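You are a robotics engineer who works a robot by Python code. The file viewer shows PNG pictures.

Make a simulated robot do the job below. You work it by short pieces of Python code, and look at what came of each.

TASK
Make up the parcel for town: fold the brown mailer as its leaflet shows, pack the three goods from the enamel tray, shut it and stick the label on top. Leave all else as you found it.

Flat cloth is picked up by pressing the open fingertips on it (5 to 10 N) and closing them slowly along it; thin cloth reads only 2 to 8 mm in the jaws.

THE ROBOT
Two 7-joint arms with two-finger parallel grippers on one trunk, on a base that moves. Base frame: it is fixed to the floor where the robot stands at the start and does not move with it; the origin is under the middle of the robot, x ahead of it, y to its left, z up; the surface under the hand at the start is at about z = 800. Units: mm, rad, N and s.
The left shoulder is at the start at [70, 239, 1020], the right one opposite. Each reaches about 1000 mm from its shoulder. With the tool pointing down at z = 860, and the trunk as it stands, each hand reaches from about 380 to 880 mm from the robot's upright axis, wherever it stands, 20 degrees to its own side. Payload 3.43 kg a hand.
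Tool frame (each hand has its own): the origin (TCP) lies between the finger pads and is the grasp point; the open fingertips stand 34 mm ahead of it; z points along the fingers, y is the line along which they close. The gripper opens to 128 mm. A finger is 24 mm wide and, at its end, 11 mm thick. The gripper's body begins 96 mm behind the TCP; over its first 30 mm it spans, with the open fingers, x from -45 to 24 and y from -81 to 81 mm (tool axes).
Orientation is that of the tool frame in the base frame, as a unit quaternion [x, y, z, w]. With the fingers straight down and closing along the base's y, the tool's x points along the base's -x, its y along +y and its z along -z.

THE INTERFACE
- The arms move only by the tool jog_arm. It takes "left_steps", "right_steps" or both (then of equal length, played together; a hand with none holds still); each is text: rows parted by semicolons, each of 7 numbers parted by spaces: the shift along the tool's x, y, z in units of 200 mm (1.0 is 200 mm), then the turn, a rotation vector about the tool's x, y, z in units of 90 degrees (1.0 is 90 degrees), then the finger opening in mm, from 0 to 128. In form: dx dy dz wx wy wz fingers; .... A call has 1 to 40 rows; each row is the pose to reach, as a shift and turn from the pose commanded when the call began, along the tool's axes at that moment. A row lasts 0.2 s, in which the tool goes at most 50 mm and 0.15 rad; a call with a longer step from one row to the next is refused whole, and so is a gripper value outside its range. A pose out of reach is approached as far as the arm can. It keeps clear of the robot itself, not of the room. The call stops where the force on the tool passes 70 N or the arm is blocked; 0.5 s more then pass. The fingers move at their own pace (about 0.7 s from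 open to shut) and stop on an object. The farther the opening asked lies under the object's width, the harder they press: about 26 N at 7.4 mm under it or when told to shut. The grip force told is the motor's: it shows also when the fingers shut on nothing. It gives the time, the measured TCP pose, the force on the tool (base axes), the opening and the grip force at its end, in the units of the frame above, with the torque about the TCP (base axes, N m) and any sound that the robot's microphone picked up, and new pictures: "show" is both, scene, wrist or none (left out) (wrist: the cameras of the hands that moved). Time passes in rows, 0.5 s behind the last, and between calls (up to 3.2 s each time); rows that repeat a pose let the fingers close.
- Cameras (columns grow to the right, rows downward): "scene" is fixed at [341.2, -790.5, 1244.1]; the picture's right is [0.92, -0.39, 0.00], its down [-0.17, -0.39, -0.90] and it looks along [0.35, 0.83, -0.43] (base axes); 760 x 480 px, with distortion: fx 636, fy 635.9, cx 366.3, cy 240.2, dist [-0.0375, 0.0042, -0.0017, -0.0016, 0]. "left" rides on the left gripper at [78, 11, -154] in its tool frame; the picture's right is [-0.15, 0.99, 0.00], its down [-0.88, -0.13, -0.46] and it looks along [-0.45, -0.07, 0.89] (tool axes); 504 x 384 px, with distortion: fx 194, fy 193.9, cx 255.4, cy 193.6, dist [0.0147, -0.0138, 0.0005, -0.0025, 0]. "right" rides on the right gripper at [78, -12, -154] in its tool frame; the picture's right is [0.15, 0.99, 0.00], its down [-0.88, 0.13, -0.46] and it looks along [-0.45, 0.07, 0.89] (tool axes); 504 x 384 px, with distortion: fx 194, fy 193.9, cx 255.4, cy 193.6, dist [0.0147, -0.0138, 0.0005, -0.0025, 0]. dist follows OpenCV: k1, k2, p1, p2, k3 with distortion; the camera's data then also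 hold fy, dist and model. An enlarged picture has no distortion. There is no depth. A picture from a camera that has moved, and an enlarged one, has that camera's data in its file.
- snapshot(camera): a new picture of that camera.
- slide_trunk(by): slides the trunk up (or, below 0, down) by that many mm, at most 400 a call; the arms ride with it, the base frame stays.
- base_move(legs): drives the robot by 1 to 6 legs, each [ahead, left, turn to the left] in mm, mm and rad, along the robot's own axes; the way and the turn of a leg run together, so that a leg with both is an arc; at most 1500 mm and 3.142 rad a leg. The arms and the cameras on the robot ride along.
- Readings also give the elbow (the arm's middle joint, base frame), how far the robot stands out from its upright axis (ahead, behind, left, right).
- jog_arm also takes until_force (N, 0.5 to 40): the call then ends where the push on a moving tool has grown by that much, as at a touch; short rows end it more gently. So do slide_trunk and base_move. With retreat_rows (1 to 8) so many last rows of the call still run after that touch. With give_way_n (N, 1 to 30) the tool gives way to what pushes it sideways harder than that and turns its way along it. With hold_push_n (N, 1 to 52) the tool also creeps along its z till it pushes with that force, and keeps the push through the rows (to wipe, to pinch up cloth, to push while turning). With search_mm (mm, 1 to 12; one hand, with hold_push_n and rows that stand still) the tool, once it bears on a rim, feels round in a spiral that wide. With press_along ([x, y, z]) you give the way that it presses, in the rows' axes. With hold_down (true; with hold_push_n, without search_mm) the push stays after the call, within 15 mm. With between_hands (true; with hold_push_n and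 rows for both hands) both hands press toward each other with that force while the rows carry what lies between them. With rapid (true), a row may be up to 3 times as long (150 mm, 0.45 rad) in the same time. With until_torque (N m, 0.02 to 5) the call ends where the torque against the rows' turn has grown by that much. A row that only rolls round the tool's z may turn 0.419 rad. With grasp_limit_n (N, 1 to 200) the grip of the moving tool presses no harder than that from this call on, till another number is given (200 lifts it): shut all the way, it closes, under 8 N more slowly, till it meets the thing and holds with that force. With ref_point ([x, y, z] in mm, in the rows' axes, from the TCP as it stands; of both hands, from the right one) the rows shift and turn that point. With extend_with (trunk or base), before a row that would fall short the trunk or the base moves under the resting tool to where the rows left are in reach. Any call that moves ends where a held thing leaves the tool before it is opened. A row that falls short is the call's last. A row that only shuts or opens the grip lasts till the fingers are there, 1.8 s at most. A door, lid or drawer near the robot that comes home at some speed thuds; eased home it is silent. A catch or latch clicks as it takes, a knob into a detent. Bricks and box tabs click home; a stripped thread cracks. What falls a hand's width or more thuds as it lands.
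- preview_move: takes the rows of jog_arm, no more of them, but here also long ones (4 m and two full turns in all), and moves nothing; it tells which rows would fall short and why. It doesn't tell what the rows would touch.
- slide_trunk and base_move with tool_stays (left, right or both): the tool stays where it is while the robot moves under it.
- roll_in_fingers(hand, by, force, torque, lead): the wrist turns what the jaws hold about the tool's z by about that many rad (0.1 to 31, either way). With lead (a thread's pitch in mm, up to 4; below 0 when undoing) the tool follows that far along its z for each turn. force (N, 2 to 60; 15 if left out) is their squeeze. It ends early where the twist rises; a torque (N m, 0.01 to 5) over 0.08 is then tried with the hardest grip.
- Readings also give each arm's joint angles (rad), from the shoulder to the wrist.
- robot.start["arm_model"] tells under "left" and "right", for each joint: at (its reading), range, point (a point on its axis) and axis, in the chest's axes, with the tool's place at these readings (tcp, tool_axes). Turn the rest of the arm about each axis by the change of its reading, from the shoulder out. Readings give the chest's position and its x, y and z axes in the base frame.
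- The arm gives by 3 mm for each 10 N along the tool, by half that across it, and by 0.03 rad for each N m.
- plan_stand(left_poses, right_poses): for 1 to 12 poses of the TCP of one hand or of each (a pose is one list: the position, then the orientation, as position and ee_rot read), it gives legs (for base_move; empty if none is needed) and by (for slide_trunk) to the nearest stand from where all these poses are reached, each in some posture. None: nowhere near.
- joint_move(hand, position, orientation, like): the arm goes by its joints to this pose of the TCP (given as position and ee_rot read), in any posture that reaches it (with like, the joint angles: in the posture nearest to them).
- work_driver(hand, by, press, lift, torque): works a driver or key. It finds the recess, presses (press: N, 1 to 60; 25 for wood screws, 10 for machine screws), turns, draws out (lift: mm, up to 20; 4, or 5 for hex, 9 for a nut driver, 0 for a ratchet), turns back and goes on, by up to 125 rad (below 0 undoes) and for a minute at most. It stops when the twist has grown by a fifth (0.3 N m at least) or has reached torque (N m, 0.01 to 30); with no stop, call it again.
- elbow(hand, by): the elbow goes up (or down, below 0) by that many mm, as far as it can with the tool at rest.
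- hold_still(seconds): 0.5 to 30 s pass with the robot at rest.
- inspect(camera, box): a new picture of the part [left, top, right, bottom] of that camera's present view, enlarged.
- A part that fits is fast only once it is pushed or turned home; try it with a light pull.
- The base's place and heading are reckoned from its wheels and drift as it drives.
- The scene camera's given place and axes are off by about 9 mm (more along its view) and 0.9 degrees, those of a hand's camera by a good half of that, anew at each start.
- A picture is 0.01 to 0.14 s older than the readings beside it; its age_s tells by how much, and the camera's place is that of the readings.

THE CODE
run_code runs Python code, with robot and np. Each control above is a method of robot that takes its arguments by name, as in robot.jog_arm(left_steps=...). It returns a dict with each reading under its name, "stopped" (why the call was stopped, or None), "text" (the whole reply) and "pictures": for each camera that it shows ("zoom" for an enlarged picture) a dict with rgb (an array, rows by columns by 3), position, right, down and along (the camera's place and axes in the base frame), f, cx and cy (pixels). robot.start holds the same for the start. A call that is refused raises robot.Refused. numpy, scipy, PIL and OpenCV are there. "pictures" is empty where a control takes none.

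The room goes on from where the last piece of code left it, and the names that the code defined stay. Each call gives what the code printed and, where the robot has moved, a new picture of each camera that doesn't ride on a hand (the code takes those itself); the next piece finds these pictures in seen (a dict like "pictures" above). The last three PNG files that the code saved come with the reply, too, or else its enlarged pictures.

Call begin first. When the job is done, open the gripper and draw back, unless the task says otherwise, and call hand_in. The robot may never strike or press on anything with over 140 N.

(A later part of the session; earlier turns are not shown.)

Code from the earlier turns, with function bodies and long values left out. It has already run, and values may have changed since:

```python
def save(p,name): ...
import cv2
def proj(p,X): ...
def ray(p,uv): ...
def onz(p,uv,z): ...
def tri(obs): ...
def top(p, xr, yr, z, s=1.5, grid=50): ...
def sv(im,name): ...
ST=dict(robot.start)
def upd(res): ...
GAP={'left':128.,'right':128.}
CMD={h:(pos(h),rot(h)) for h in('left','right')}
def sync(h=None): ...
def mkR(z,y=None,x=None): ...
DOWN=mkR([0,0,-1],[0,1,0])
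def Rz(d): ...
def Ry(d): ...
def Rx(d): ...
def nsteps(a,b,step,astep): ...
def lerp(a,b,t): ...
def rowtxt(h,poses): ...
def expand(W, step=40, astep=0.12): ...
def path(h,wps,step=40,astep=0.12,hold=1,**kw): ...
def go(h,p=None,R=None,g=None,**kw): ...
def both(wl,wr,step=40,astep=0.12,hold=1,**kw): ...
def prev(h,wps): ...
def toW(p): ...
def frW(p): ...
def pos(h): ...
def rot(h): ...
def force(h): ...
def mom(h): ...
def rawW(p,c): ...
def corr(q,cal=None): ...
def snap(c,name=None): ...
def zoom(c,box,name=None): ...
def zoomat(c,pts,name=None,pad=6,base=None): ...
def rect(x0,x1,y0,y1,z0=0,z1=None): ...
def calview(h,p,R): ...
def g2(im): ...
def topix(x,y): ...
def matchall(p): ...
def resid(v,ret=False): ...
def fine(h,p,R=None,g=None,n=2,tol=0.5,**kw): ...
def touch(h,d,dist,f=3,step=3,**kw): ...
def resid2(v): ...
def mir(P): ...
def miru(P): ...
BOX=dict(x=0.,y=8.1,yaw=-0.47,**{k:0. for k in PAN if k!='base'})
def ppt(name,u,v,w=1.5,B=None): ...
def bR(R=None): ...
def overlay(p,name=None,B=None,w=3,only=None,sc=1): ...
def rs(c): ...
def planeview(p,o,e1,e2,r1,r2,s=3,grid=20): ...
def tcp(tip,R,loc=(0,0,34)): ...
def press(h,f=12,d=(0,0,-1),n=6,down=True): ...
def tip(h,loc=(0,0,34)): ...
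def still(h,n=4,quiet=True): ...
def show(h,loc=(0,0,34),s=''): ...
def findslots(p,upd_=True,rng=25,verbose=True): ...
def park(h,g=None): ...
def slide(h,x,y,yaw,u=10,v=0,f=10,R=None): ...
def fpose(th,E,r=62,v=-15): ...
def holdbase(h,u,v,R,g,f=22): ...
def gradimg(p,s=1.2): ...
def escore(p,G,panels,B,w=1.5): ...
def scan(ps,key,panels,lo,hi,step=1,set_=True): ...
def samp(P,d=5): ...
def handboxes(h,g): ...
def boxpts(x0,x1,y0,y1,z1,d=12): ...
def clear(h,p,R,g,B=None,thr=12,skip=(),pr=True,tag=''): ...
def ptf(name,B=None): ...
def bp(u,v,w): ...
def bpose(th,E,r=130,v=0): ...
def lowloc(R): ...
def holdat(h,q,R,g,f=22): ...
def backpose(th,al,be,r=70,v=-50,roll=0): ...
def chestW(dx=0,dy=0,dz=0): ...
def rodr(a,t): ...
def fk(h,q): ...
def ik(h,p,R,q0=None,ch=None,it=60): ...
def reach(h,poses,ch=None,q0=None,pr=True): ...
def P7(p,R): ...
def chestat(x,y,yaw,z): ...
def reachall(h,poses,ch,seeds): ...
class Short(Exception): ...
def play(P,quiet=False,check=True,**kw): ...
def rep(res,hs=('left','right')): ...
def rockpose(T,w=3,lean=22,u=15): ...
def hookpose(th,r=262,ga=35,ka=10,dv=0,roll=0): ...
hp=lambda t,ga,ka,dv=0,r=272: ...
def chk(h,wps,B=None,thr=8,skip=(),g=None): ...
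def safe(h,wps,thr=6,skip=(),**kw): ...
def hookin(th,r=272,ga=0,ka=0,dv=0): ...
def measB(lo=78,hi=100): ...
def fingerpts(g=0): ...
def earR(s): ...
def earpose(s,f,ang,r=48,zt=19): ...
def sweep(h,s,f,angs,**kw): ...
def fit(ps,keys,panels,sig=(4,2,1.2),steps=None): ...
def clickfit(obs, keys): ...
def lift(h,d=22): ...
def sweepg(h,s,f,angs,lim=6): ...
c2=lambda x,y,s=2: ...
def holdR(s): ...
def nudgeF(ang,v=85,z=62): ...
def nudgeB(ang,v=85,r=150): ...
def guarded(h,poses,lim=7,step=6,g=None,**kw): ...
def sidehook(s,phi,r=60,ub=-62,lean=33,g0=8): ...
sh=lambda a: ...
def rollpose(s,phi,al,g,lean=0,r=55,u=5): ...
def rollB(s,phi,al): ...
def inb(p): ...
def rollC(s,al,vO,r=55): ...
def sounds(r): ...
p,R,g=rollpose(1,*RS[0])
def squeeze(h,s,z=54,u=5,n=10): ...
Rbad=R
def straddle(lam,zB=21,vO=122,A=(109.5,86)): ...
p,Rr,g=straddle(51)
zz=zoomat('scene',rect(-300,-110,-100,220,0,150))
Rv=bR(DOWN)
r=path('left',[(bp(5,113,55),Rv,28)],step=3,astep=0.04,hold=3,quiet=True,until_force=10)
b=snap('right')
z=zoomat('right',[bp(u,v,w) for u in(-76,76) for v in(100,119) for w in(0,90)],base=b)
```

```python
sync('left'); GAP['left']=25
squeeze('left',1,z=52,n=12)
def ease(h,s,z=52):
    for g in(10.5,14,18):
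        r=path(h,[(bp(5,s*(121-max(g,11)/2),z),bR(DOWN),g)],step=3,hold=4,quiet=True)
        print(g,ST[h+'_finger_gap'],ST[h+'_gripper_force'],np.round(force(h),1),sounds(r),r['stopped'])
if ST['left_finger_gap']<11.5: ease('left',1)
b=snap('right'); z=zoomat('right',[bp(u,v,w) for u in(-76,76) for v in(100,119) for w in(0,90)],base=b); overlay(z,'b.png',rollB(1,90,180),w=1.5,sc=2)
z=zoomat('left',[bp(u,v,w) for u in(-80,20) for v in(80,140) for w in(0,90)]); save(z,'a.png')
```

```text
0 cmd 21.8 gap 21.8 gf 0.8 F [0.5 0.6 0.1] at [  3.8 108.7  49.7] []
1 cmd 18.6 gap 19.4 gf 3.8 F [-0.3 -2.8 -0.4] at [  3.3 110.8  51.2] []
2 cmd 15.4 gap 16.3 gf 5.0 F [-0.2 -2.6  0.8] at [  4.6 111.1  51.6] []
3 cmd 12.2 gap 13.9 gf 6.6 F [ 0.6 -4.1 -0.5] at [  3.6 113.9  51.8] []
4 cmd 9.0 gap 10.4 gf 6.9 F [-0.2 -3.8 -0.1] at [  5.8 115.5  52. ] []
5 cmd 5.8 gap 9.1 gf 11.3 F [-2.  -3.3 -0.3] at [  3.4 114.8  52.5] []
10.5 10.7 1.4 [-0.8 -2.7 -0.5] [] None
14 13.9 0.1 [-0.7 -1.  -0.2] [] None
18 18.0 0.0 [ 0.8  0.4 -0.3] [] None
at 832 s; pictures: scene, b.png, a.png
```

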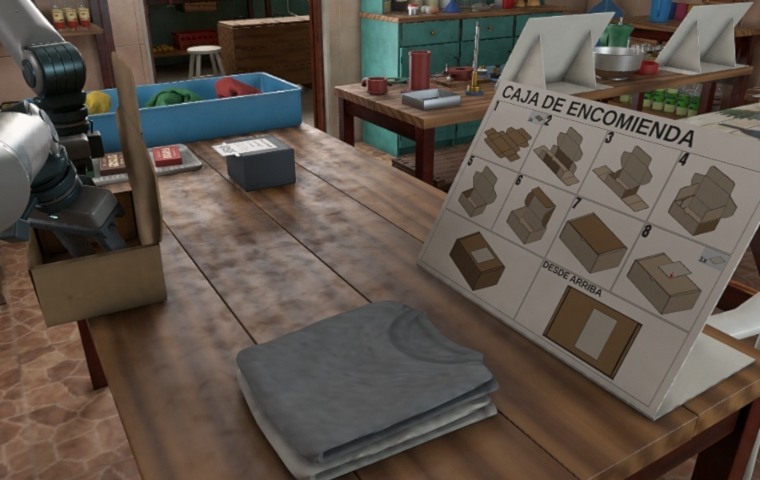

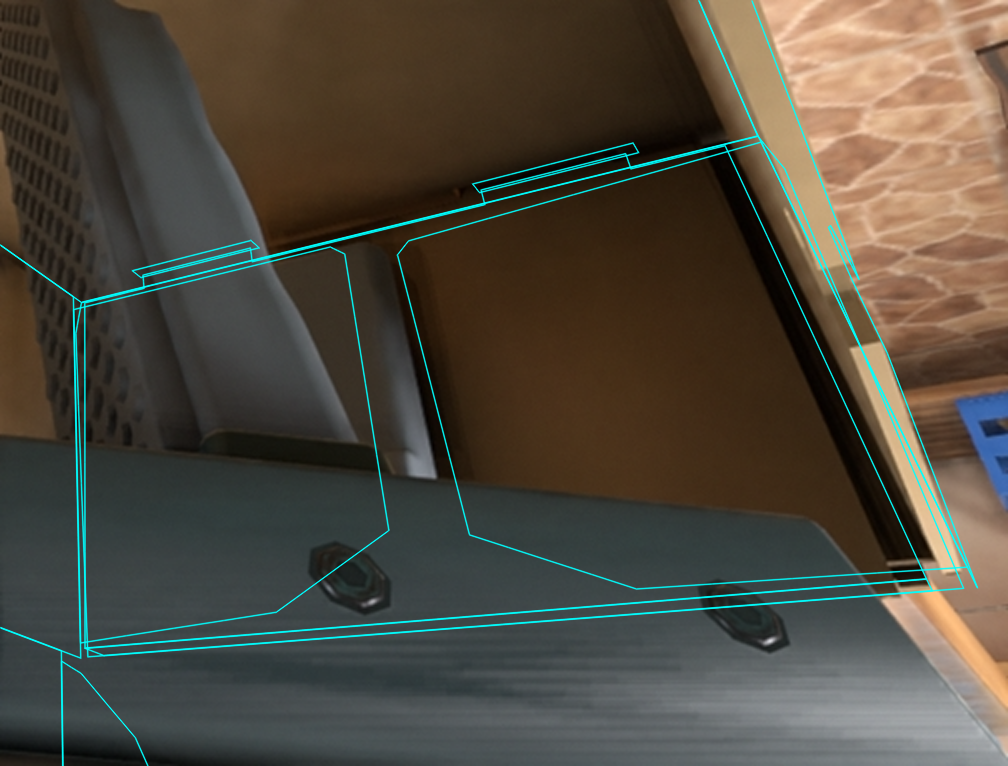

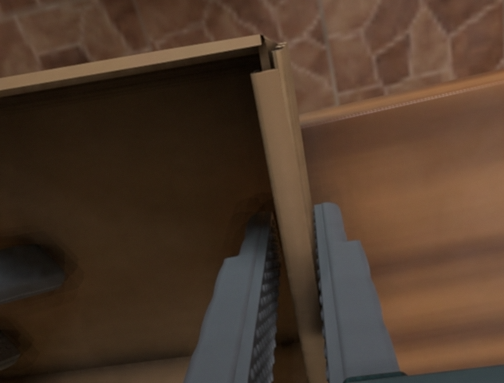

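```python
def pinchdown(h,s,gc,dz,z=54,u=5,v=114.8):
    R=bR(DOWN); out=[]
    for (zz_,g) in [(z,GAP[h]),(z,gc)]+[(z-k,gc) for k in np.arange(1.5,dz+0.1,1.5)]+[(z-dz,max(gc+3.1,10.5)),(z-dz,14.5)]:
        r=path(h,[(bp(u,s*v,zz_),R,g)],step=3,hold=3,quiet=True,until_force=25)
        print(zz_,g,'gap',ST[h+'_finger_gap'],'gf',ST[h+'_gripper_force'],np.round(force(h),1),np.round(inb(pos(h)),1),sounds(r),r['stopped']); out+=sounds(r)
    return out
pinchdown('left',1,7.4,6)
b=snap('right'); z=zoomat('right',[bp(u,v,w) for u in(-76,76) for v in(100,119) for w in(0,90)],base=b); save(z,'b.png')
```

```text
54 18 gap 18.0 gf 0.1 [ 0.5 -0.1  0. ] [  4.8 115.6  54.5] [] None
54 7.4 gap 9.2 gf 5.6 [ 1.   0.4 -0.5] [  4.8 115.7  54.5] [] None
52.5 7.4 gap 9.5 gf 5.6 [-0.9  1.1  3.7] [  4.8 115.4  53.6] [] None
51.0 7.4 gap 9.5 gf 5.4 [-0.6  0.3  6. ] [  4.9 115.3  53.2] ['heard: click, click'] None
49.5 7.4 gap 9.6 gf 5.9 [-1.1  1.3  5.9] [  4.7 115.6  52.4] [] None
48.0 7.4 gap 9.5 gf 6.3 [0.5 0.5 6.6] [  5.  115.   51.6] [] None
48 10.5 gap 10.5 gf 0.2 [ 0.6 -0.4  0.7] [  5.  114.8  51.7] [] None
48 14.5 gap 14.5 gf 0.1 [0.1 0.3 0.3] [  4.9 114.7  51.8] [] None
at 841 s; pictures: scene, b.png
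```

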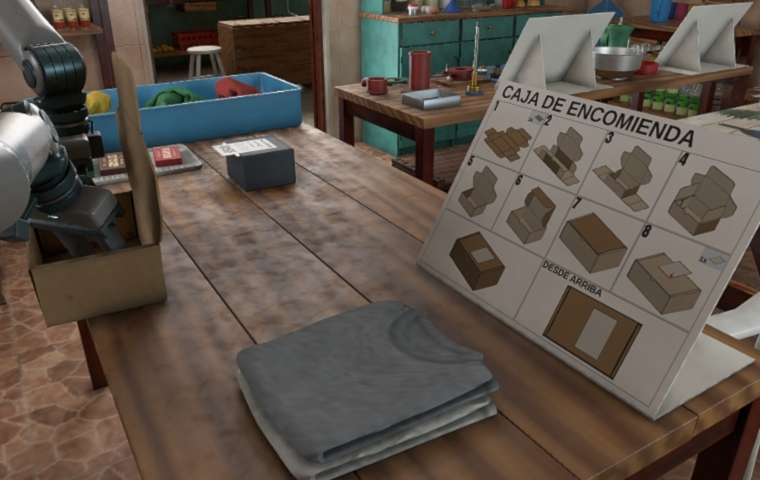

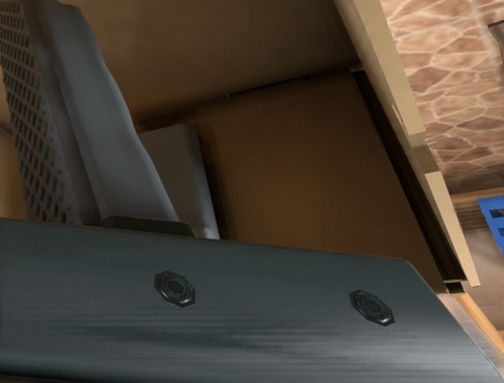

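```python
BOX.update(sL=90,tL=90,iL=90,eFL=90,eBL=90,F=87.5,B=88.5)
go('left',None,None,36,hold=2,quiet=True)
path('left',[(bp(5,115,150),bR(DOWN),36),(bp(-20,260,220),bR(DOWN),50)],step=20,quiet=True)
lift('right'); p=pos('right')
Rp=bR(Rz(90)*DOWN)
safe('right',[(p+[-8,0,40],None,None),(p+[-25,0,120],None,None),(bp(-77,-40,150),Rp,40)],thr=2)
fine('right',bp(-77,-40,130),Rp,40); fine('right',bp(-77,-40,85),Rp,40)
go('right',None,None,0,grasp_limit_n=12,hold=3)
p0,R0=CMD['right']; c=np.array([BOX['x'],BOX['y'],0]); dy=-BOX['yaw']
go('right',Rz(dy).apply(p0-c)+[-105,20,0.3],Rz(dy)*R0,0,step=8,astep=0.02,hold=2)
go('right',None,None,40,hold=2)
go('right',CMD['right'][0]+[0,0,80],quiet=True)
BOX.update(x=-105,y=20,yaw=0)
safe('right',[(bp(-10,0,220),bR(Ry(-5)*DOWN),128)],hold=3)
b=snap('right'); z=zoomat('right',[bp(u,v,w) for u in(-80,80) for v in(-125,125) for w in(0,85)],base=b); overlay(z,'a.png',w=1.5,sc=2); save(z,'c.png')
zz=zoomat('scene',rect(-200,0,-180,220,0,310)); overlay(zz,'b.png',w=1.5,sc=1.5)
```

```text
chk right 17 {}
R p=[-271.7   -8.4   85.7] F=[ 0.3 -0.5  0.4] M=[-0.03 -0.11  0.  ] gap=3.1 gf=12.9 
Traceback (most recent call last):
  File "code92", line 11, in <module>
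    go('right',Rz(dy).apply(p0-c)+[-105,20,0.3],Rz(dy)*R0,0,step=8,astep=0.02,hold=2)
    ~~^^^^^^^^^^^^^^^^^^^^^^^^^^^^^^^^^^^^^^^^^^^^^^^^^^^^^^^^^^^^^^^^^^^^^^^^^^^^^^^
  File "code5", line 72, in go
    def go(h,p=None,R=None,g=None,**kw): return path(h,[(p,R,g)],**kw)
                                                ~~~~^^^^^^^^^^^^^^^^^^
  File "code5", line 71, in path
    return play(P,**kw)
  File "code40", line 9, in play
    if 'every row is in reach' not in t: raise Short(t)
                                         ^^^^^^^^^^^^^^
Short: right hand would fall short: row 3, 4, 5, 6, 7, 8, 9, 10, 11, 12, 13, 14 (row 3: joint 7 at its end (1 is at the shoulder); short by 8.0 mm and 0.017 rad; another posture of the arm reaches the last pose; with extend_with the robot looks for a place from which the rows are in reach)
at 857 s; pictures: scene
```

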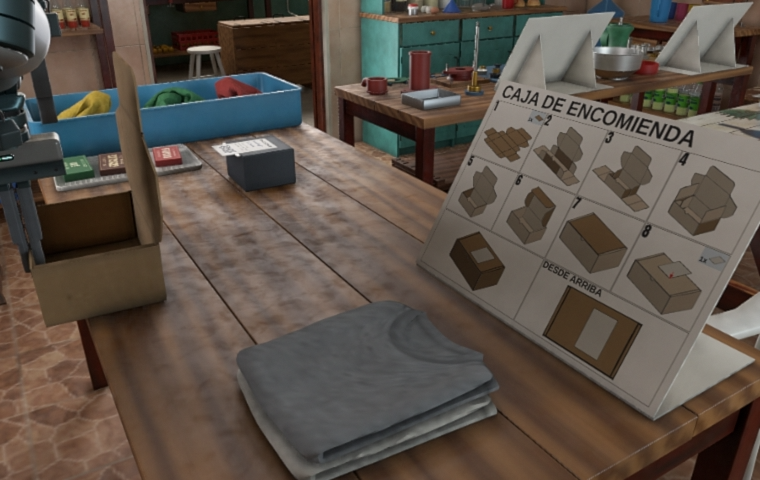

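```python
BOX.update(x=-194,y=26.5,yaw=-3.9)
go('right',None,None,40,hold=2,quiet=True)
Rp=bR(Rz(-90)*DOWN)
safe('right',[(bp(-77,-40,150),None,40),(bp(-90,-40,160),bR(DOWN),40),(bp(-77,-40,150),Rp,40)],thr=2)
fine('right',bp(-77,-40,130),Rp,40); fine('right',bp(-77,-40,85),Rp,40)
go('right',None,None,0,grasp_limit_n=12,hold=3)
p0,R0=CMD['right']; c=np.array([BOX['x'],BOX['y'],0]); dy=-BOX['yaw']
go('right',Rz(dy).apply(p0-c)+[-105,20,0.3],Rz(dy)*R0,0,step=8,astep=0.02,hold=2)
go('right',None,None,40,hold=2)
go('right',CMD['right'][0]+[0,0,80],quiet=True)
BOX.update(x=-105,y=20,yaw=0)
safe('right',[(bp(-60,-20,200),bR(Ry(-5)*DOWN),40),(bp(-10,0,220),bR(Ry(-5)*DOWN),128)],hold=3)
b=snap('right'); z=zoomat('right',[bp(u,v,w) for u in(-80,80) for v in(-125,125) for w in(0,85)],base=b); overlay(z,'a.png',w=1.5,sc=2); save(z,'c.png')
zz=zoomat('scene',rect(-200,0,-180,220,0,310)); overlay(zz,'b.png',w=1.5,sc=1.5)
```

```text
chk right 36 {}
R p=[-273.3   -7.7   85.2] F=[-1.  -0.1  0.6] M=[ 0.01 -0.1  -0.07] gap=2.5 gf=13.2 
R p=[-181.7  -19.4   86. ] F=[ 0.1 -0.  -0.4] M=[ 0.16 -0.06  0.04] gap=2.6 gf=13.7 
R p=[-181.6  -19.9   84.5] F=[-0.3 -0.6  0.2] M=[ 0.03  0.01 -0.03] gap=39.7 gf=0.1 
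chk right 19 {}
at 881 s; pictures: scene, a.png, c.png, b.png
```

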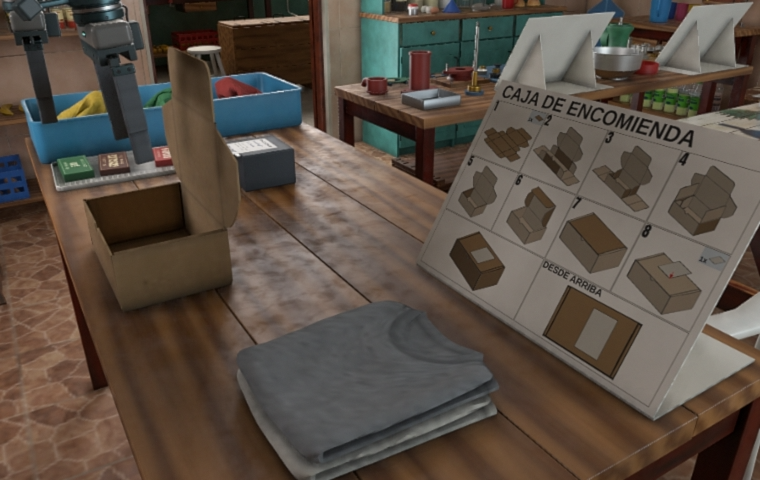

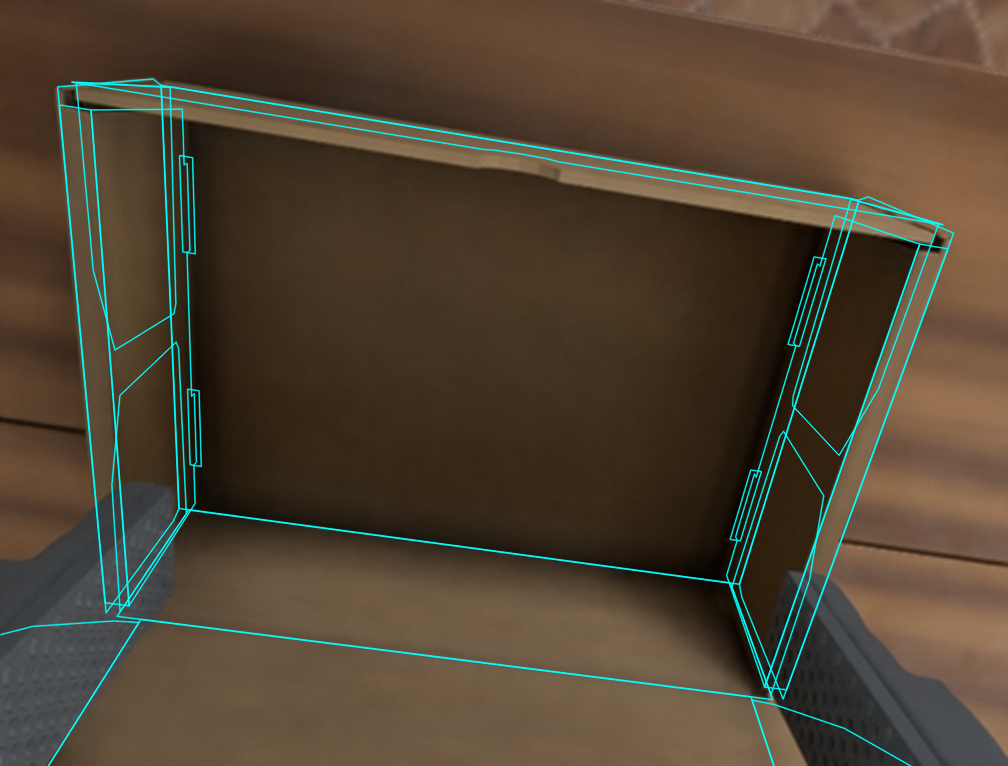

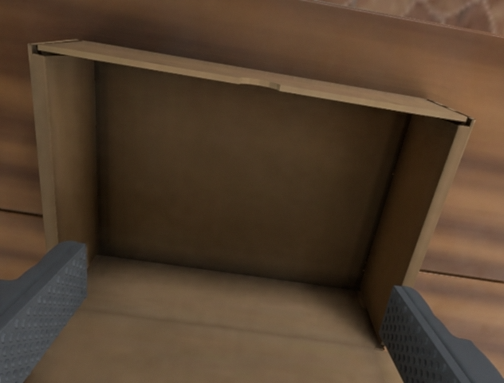

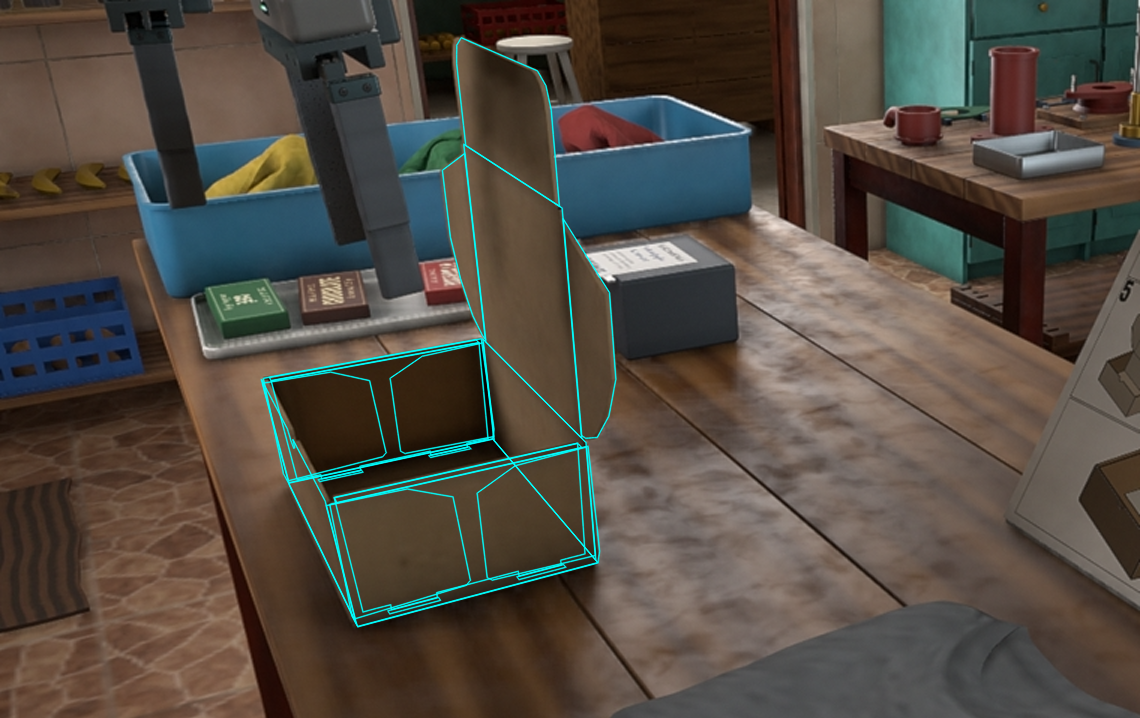

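```python
BOX['F']=90.5
safe('right',[([-200,-280,280],DOWN,0)])
sync('left')
go('left',[-30,540,230],DOWN,128,hold=3,quiet=True)
b1=snap('left'); z1=zoomat('left',rect(-200,90,440,690,0,30),base=b1)
go('left',[0,400,200],Rz(20)*DOWN,128,hold=3,quiet=True)
b2=snap('left'); z2=zoomat('left',rect(-200,90,440,690,0,30),base=b2)
zs=zoomat('scene',rect(-200,90,440,690,0,30))
sv(np.hstack([top(z1,(-220,110),(430,700),25,2.5),top(z2,(-220,110),(430,700),25,2.5)]),'a.png'); save(zs,'b.png'); save(z2,'c.png')
```

```text
chk right 16 {}
at 889 s; pictures: scene, a.png, b.png, c.png
```

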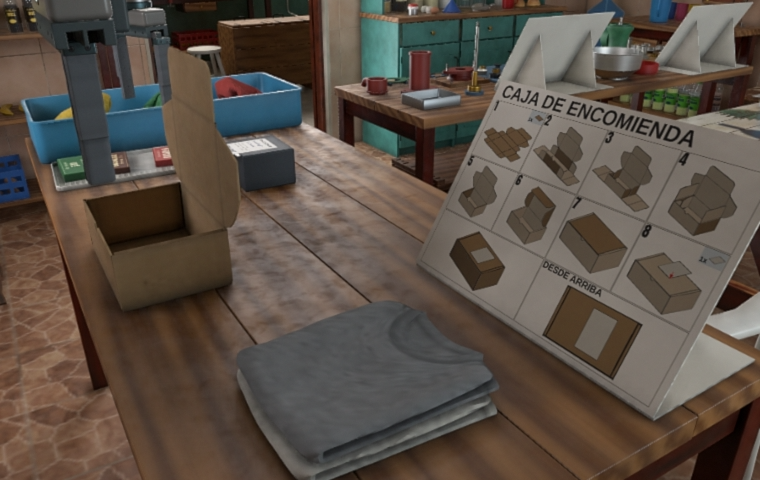

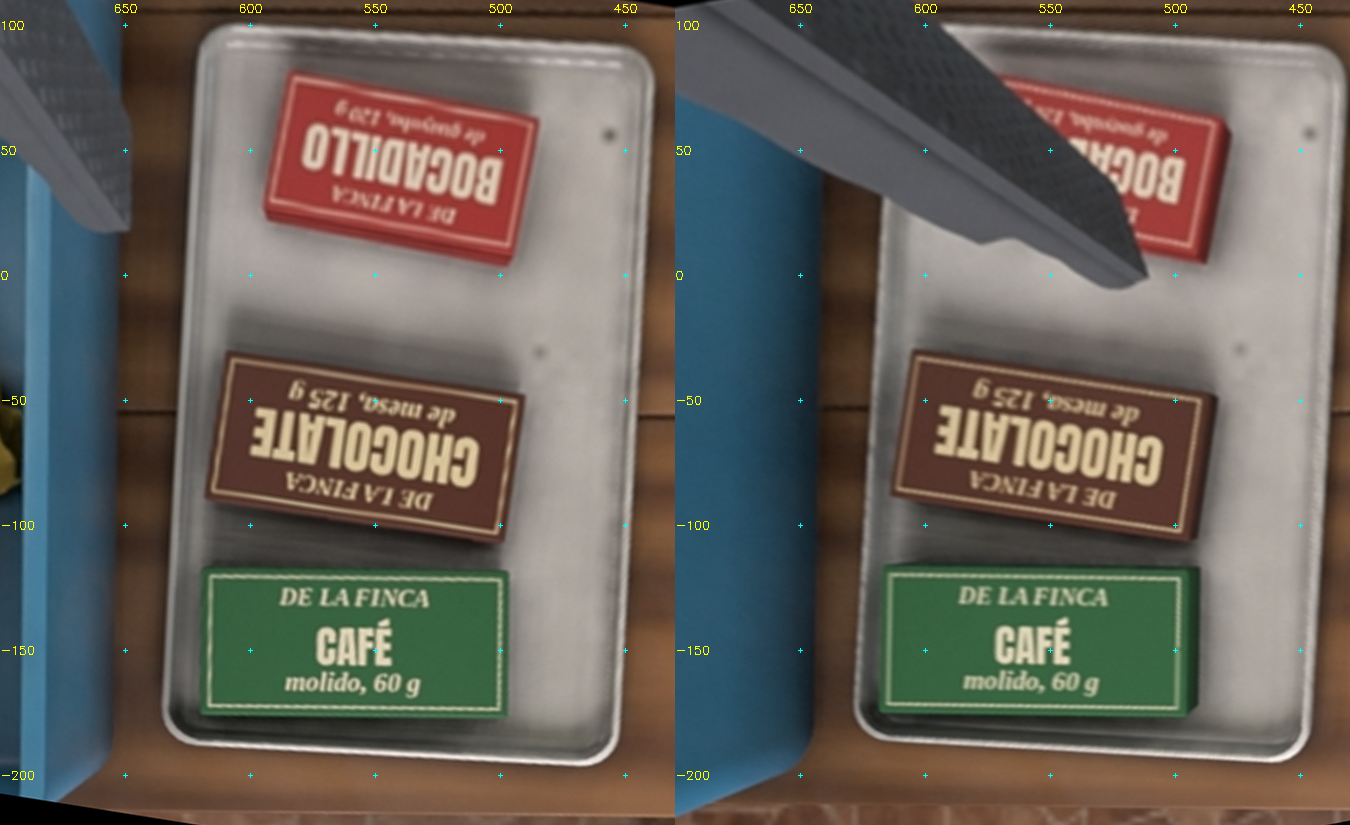

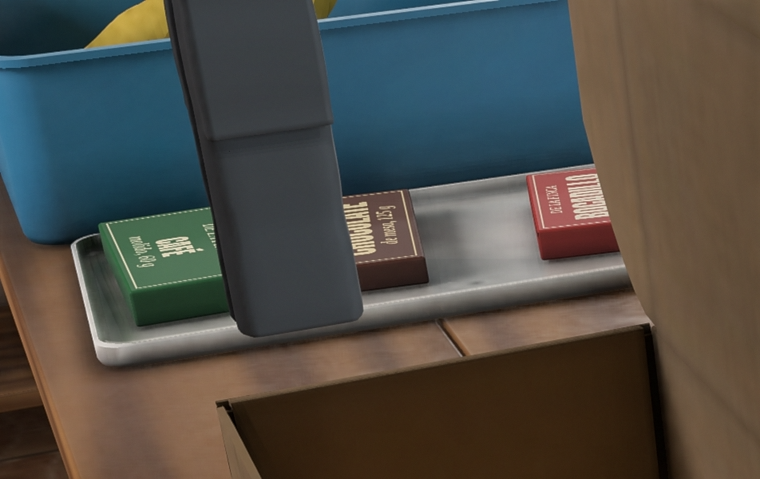

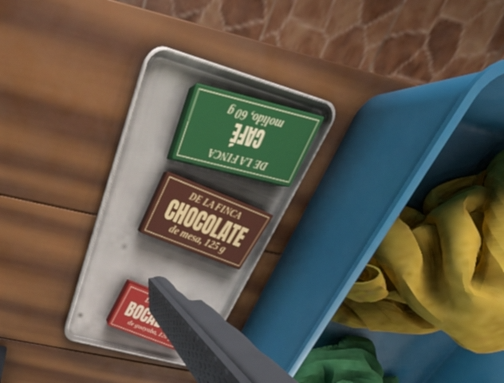

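```python
GOODS={'choc':dict(c=np.array([-68.2,554.]),yaw=-8.6,L=121,W=60),'cafe':dict(c=np.array([-147.5,558.]),yaw=-0.5,L=123,W=59),'boc':dict(c=np.array([46,539.4]),yaw=-10.9,L=102,W=56.5)}
def gcorn(G,z): return np.array([np.r_[G['c'],z]+Rz(G['yaw']).apply([a*G['W']/2,b*G['L']/2,0]) for a,b in((1,1),(1,-1),(-1,-1),(-1,1))])
def drawpoly(p,polys,name,sc=2):
    im=cv2.resize(np.asarray(p['rgb']).astype(np.uint8),None,fx=sc,fy=sc,interpolation=cv2.INTER_CUBIC)
    for X in polys:
        X=np.concatenate([np.linspace(X[i],X[(i+1)%len(X)],5)[:-1] for i in range(len(X))])
        uv=(proj(p,X)+0.5)*sc-0.5; cv2.polylines(im,[np.round(uv*8).astype(np.int32)],True,(0,255,255),1,cv2.LINE_AA,3)
    sv(im,name)
G=GOODS['choc']; Rg=Rz(G['yaw'])*Rz(90)*DOWN
go('left',np.r_[G['c'],170],Rg,70,quiet=True)
fine('left',np.r_[G['c']+[0.5,4],80],Rg,70,hold=2)
b=snap('left'); z=zoomat('left',rect(-190,0,480,630,0,30),base=b)
drawpoly(z,[gcorn(g_,21) for g_ in GOODS.values()]+[gcorn(g_,3) for g_ in GOODS.values()],'a.png')
```

```text
at 894 s; pictures: scene, a.png
```

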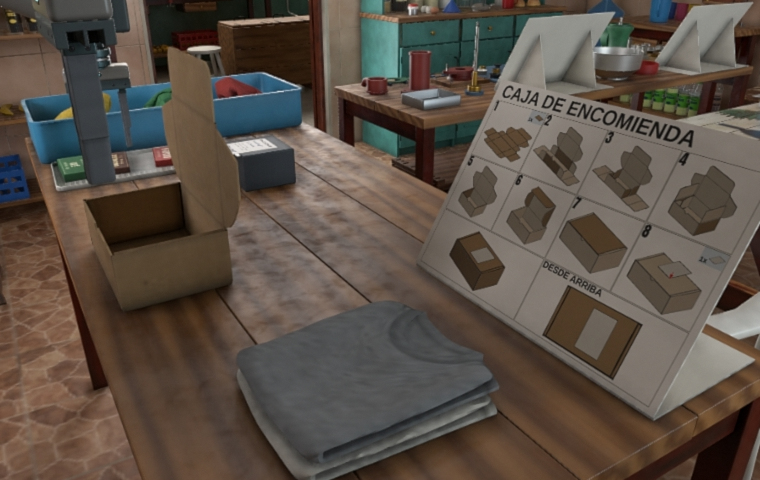

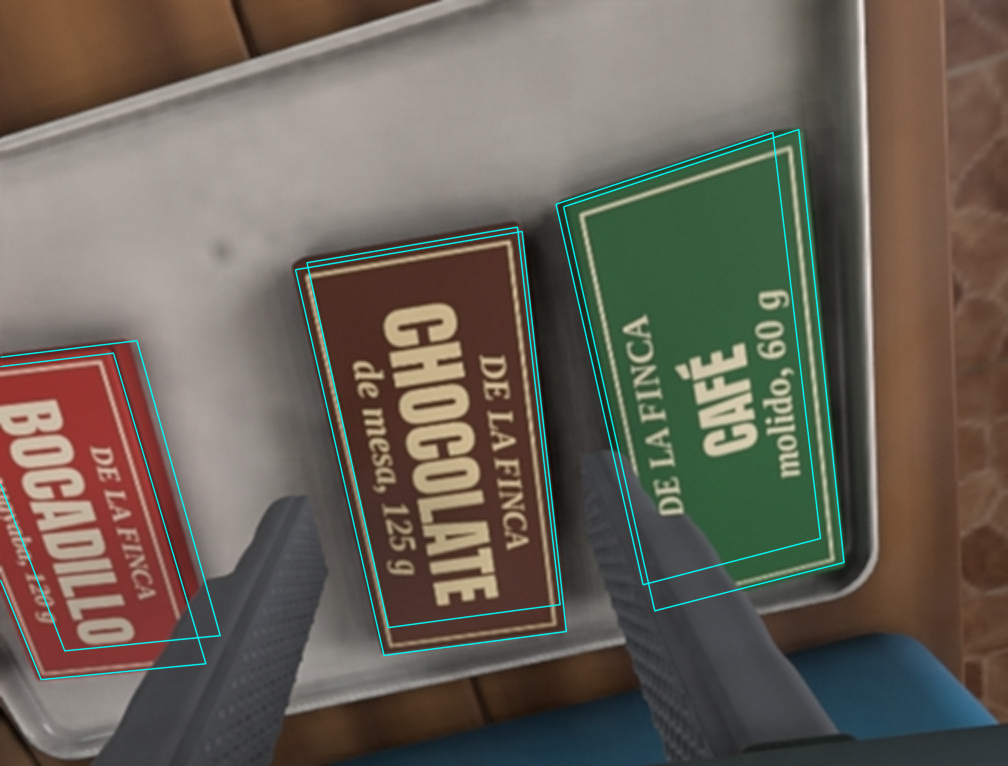

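```python
def pick(name,zg=41.5,gap=None,off=(0,0)):
    G=GOODS[name]; Rg=Rz(G['yaw'])*Rz(90)*DOWN; gap=gap or G['W']+8; c=G['c']+Rz(G['yaw']).apply([off[0],off[1],0])[:2]
    fine('left',np.r_[c,68],Rg,gap)
    r=go('left',np.r_[c,zg],Rg,gap,step=4,until_force=4)
    if r['stopped']: raise Short('touched on the way down')
    r=go('left',None,None,G['W']-12,grasp_limit_n=12,hold=5)
    assert abs(ST['left_finger_gap']-G['W'])<6
    r=go('left',np.r_[c,70],step=8,hold=3); r=go('left',np.r_[c,175],step=25,hold=3)
def place(zbot,zg,dv=0,u=-3):
    Rq=bR(Rz(90)*DOWN); g=GAP['left']
    safe('left',[(bp(-25,330,175),Rq,g),(bp(-25,dv,175),Rq,g)],step=30)
    zt=zg-3+zbot
    fine('left',bp(u,dv,150),Rq,g); fine('left',bp(u,dv,zt+12),Rq,g,step=15)
    r=touch('left',[0,0,-1],20,3,1.5); print('expected',zt)
    assert r['stopped']
    go('left',None,None,g+26,hold=3,quiet=True); sync('left')
    go('left',bp(u,dv,175),Rq,step=20,quiet=True)
pick('choc',off=(0.5,4))
zoomat('scene',rect(-130,0,480,630,100,200),'b.png')
place(3,41.5,dv=4)
b=snap('left'); z=zoomat('left',[bp(u,v,w) for u in(-80,80) for v in(-125,125) for w in(0,85)],base=b); overlay(z,'a.png',w=1.5,sc=2)
```

```text
L p=[-67.2 558.7  41.6] F=[ 0.2 -1.2  0.6] M=[-0.02 -0.03 -0.04] gap=68.4 gf=0.1 
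L p=[-67.3 558.6  41.9] F=[0.  0.8 1.4] M=[ 0.   -0.04 -0.03] gap=61.8 gf=10.3 
L p=[-66.3 558.3  69. ] F=[-0.3 -0.2 -2.1] M=[0.   0.03 0.02] gap=61.8 gf=10.4 
L p=[-65.4 556.4 172.2] F=[-0.2 -0.6 -1.5] M=[ 0.04 -0.02 -0.02] gap=61.8 gf=10.0 
chk left 28 {}
L p=[-108.    21.8   40.5] F=[-0.8  1.7  0.4] M=[ 0.01  0.06 -0.02] gap=61.8 gf=10.5  | stopped in row 12 (left hand): the force on the tool changed by as much as was asked; the commanded pose now lies on the row's line, as far along as the tool got
expected 41.5
at 920 s; pictures: scene, b.png, a.png
```

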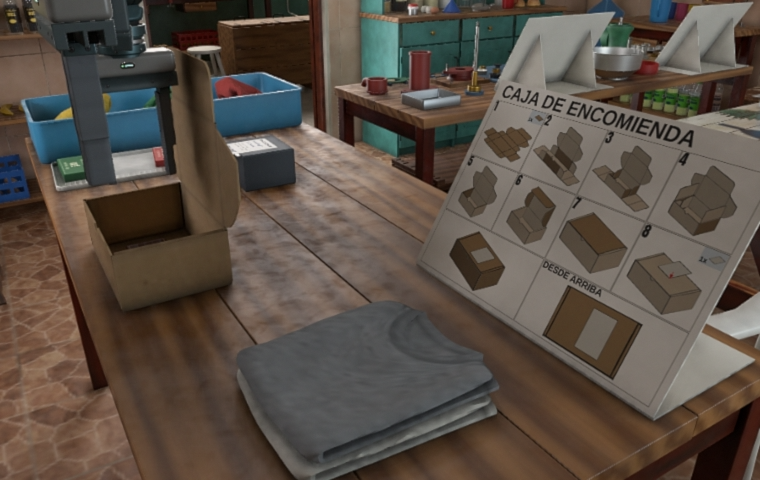

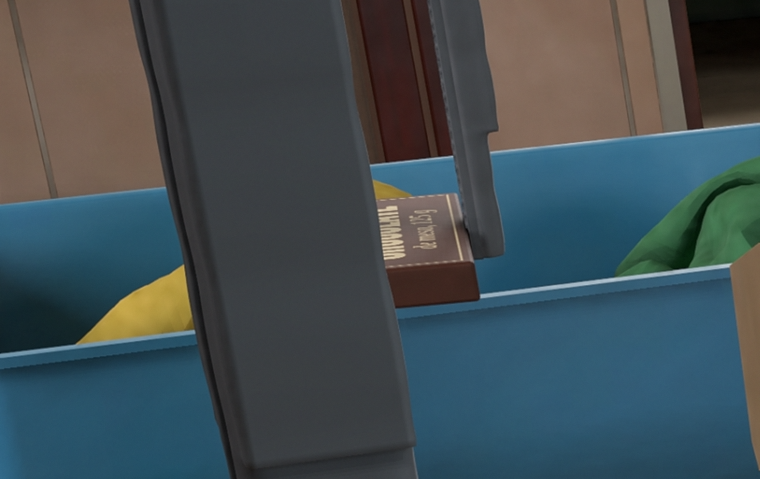

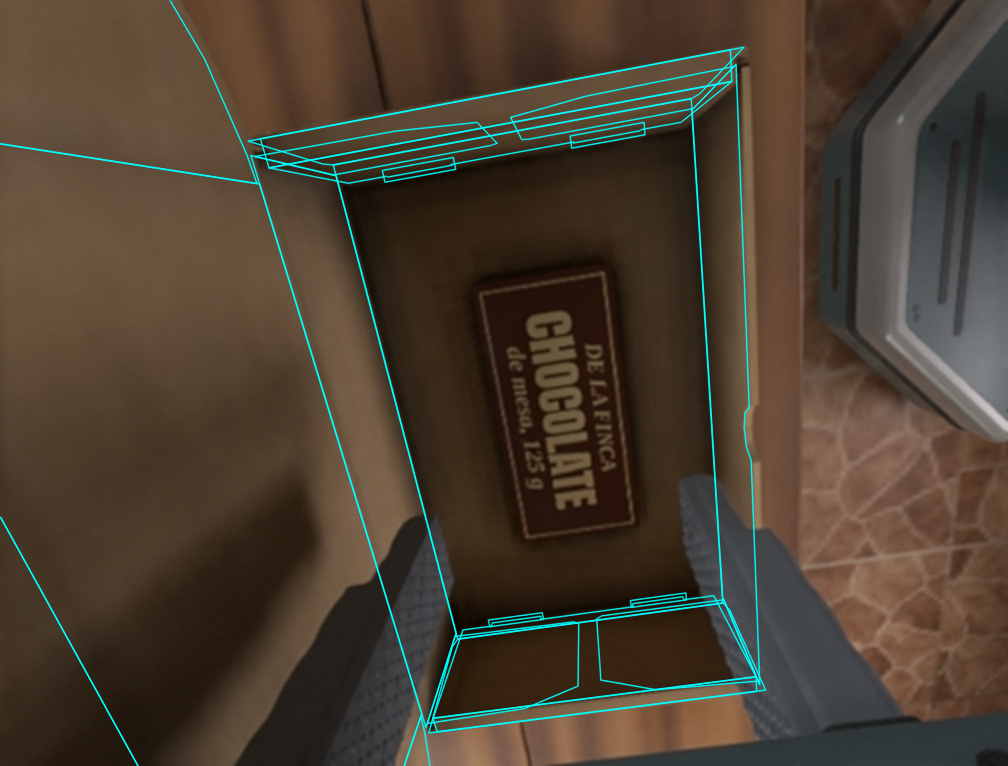

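```python
def toward(name):
    G=GOODS[name]; g=GAP['left']
    safe('left',[(bp(-25,0,180),None,g),(bp(-25,330,180),None,g),(np.r_[G['c'],175],Rz(G['yaw'])*Rz(90)*DOWN,G['W']+12)])
toward('cafe')
pick('cafe',zg=47,gap=70,off=(1.5,0))
place(21,47,dv=0)
b=snap('left'); z=zoomat('left',[bp(u,v,w) for u in(-80,80) for v in(-125,125) for w in(0,85)],base=b); save(z,'a.png')
toward('boc')
pick('boc',zg=43,gap=72)
place(39,43,dv=0)
b=snap('left'); z=zoomat('left',[bp(u,v,w) for u in(-80,80) for v in(-125,125) for w in(0,85)],base=b); save(z,'b.png')
```

```text
chk left 30 {}
L p=[-144.6  559.1   46.8] F=[ 0.1 -0.6  0. ] M=[ 0.01 -0.    0.01] gap=70.8 gf=0.0 
L p=[-144.3  559.    46.8] F=[-0.1  0.4  1.5] M=[ 0.02 -0.04 -0.02] gap=58.7 gf=12.0 
L p=[-145.9  559.2   68. ] F=[-0.5  0.5 -0.9] M=[ 0.02 -0.    0.  ] gap=58.7 gf=12.5 
L p=[-145.5  560.3  173.4] F=[-0.5  0.1  0. ] M=[ 0.04 -0.02  0.01] gap=58.7 gf=12.3 
chk left 28 {}
L p=[-107.7   18.5   59.8] F=[-0.2  0.5  0.8] M=[-0.08  0.03 -0.04] gap=58.7 gf=11.9  | stopped in row 14 (left hand): the force on the tool changed by as much as was asked; the commanded pose now lies on the row's line, as far along as the tool got
expected 65
chk left 32 {}
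Traceback (most recent call last):
  File "code97", line 4, in toward
    safe('left',[(bp(-25,0,180),None,g),(bp(-25,330,180),None,g),(np.r_[G['c'],175],Rz(G['yaw'])*Rz(90)*DOWN,G['W']+12)])
    ~~~~^^^^^^^^^^^^^^^^^^^^^^^^^^^^^^^^^^^^^^^^^^^^^^^^^^^^^^^^^^^^^^^^^^^^^^^^^^^^^^^^^^^^^^^^^^^^^^^^^^^^^^^^^^^^^^^^^
  File "code50", line 12, in safe
    return path(h,wps,**kw)
  File "code5", line 71, in path
    return play(P,**kw)
  File "code40", line 9, in play
    if 'every row is in reach' not in t: raise Short(t)
                                         ^^^^^^^^^^^^^^
Short: left hand would fall short: row 16, 17, 18 (row 16: the arm is stretched; short by 4.0 mm and 0.0 rad; no clear posture reaches the last pose from here; it does with the base 100.0 mm ahead and 0.0 to the left; it does with the tool turned by [-0.017, -0.524, 0.0] rad about the base axes; with extend_with the robot looks for a place from which the rows are in reach)
at 951 s; pictures: scene, a.png
```

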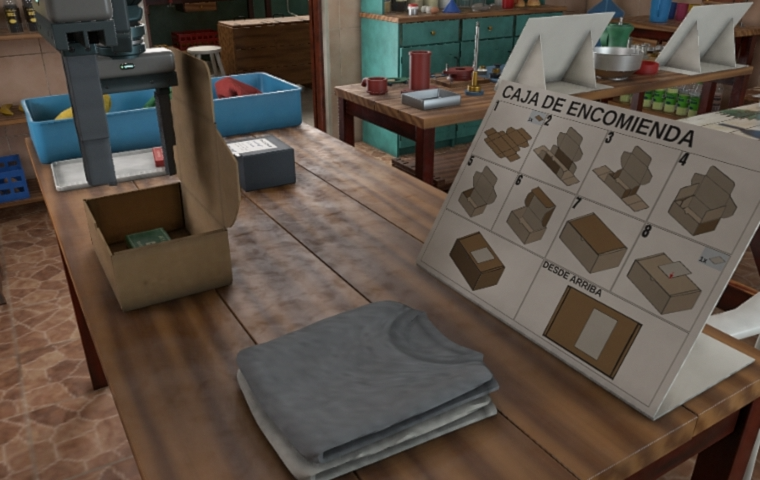

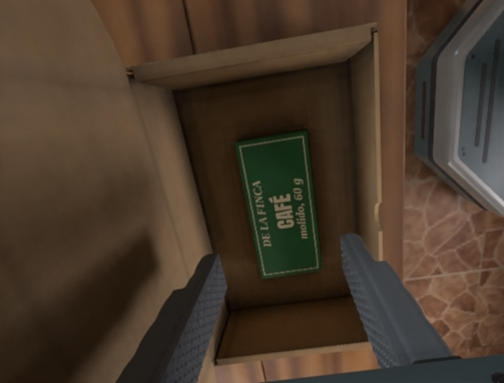

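```python
safe('left',[(bp(-25,0,180),None,70),(bp(-25,330,180),None,70),([-170,450,190],None,70)])
safe('right',[([-260,-300,280],DOWN,0)])
res=upd(robot.base_move(legs=[[130,0,0]])); sync(); rep(res)
G=GOODS['boc']; Rg=Rz(G['yaw'])*Rz(90)*DOWN
go('left',np.r_[G['c'],170],Rg,72,quiet=True)
fine('left',np.r_[G['c'],80],Rg,72,hold=2)
b=snap('left'); z=zoomat('left',rect(-20,110,470,610,0,30),base=b)
drawpoly(z,[gcorn(G,20),gcorn(G,3)],'a.png')
```

```text
chk left 25 {}
chk right 4 {}
L p=[-38.6 446.  192.7] F=[-0.2 -0.4 -0.2] M=[-0.02  0.    0.  ] gap=69.6 gf=0.1 R p=[-128.4 -299.4  280.5] F=[0.1 1.1 0.4] M=[-0.02  0.    0.  ] gap=0.1 gf=20.2
at 963 s; pictures: scene, a.png
```

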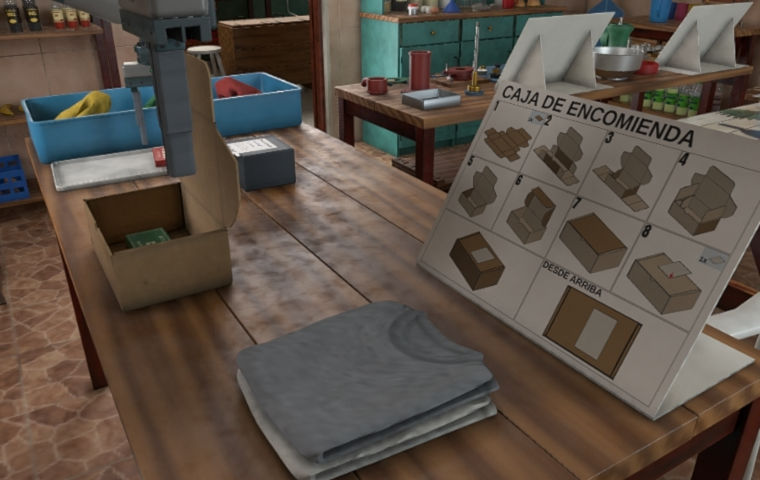

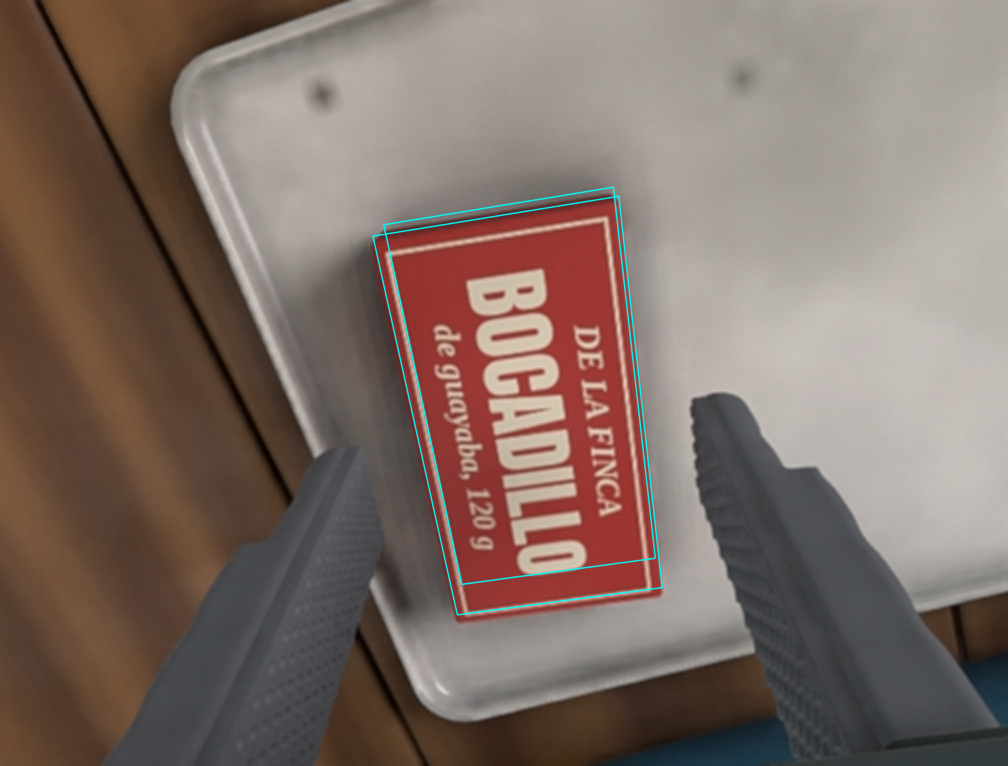

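```python
pick('boc',zg=44,gap=67,off=(0,2))
go('left',[-130,440,175],bR(Rz(90)*DOWN),step=30,quiet=True)
place(34,44,dv=0)
b=snap('left'); z=zoomat('left',[bp(u,v,w) for u in(-80,80) for v in(-125,125) for w in(0,85)],base=b); save(z,'b.png'); overlay(z,'a.png',w=1.5,sc=2)
```

```text
L p=[ 45.9 538.8  44.3] F=[ 0.1 -0.9 -0.2] M=[-0.01 -0.06  0.01] gap=66.6 gf=0.0 
L p=[ 46.  541.7  45.3] F=[0.8 0.3 0. ] M=[0.01 0.04 0.01] gap=57.6 gf=10.6 
L p=[ 46.1 539.4  69.9] F=[-0.8  0.2 -0.9] M=[-0.01 -0.02  0.01] gap=57.6 gf=10.6 
L p=[ 45.8 540.4 176.3] F=[ 1.   0.2 -1.3] M=[-0.03 -0.02  0.03] gap=57.6 gf=10.4 
chk left 22 {}
L p=[-107.    20.6   74.6] F=[ 0.4 -0.1  0.6] M=[-0.03 -0.04 -0.03] gap=57.6 gf=9.8  | stopped in row 11 (left hand): the force on the tool changed by as much as was asked; the commanded pose now lies on the row's line, as far along as the tool got
expected 75
at 988 s; pictures: scene, b.png, a.png
```

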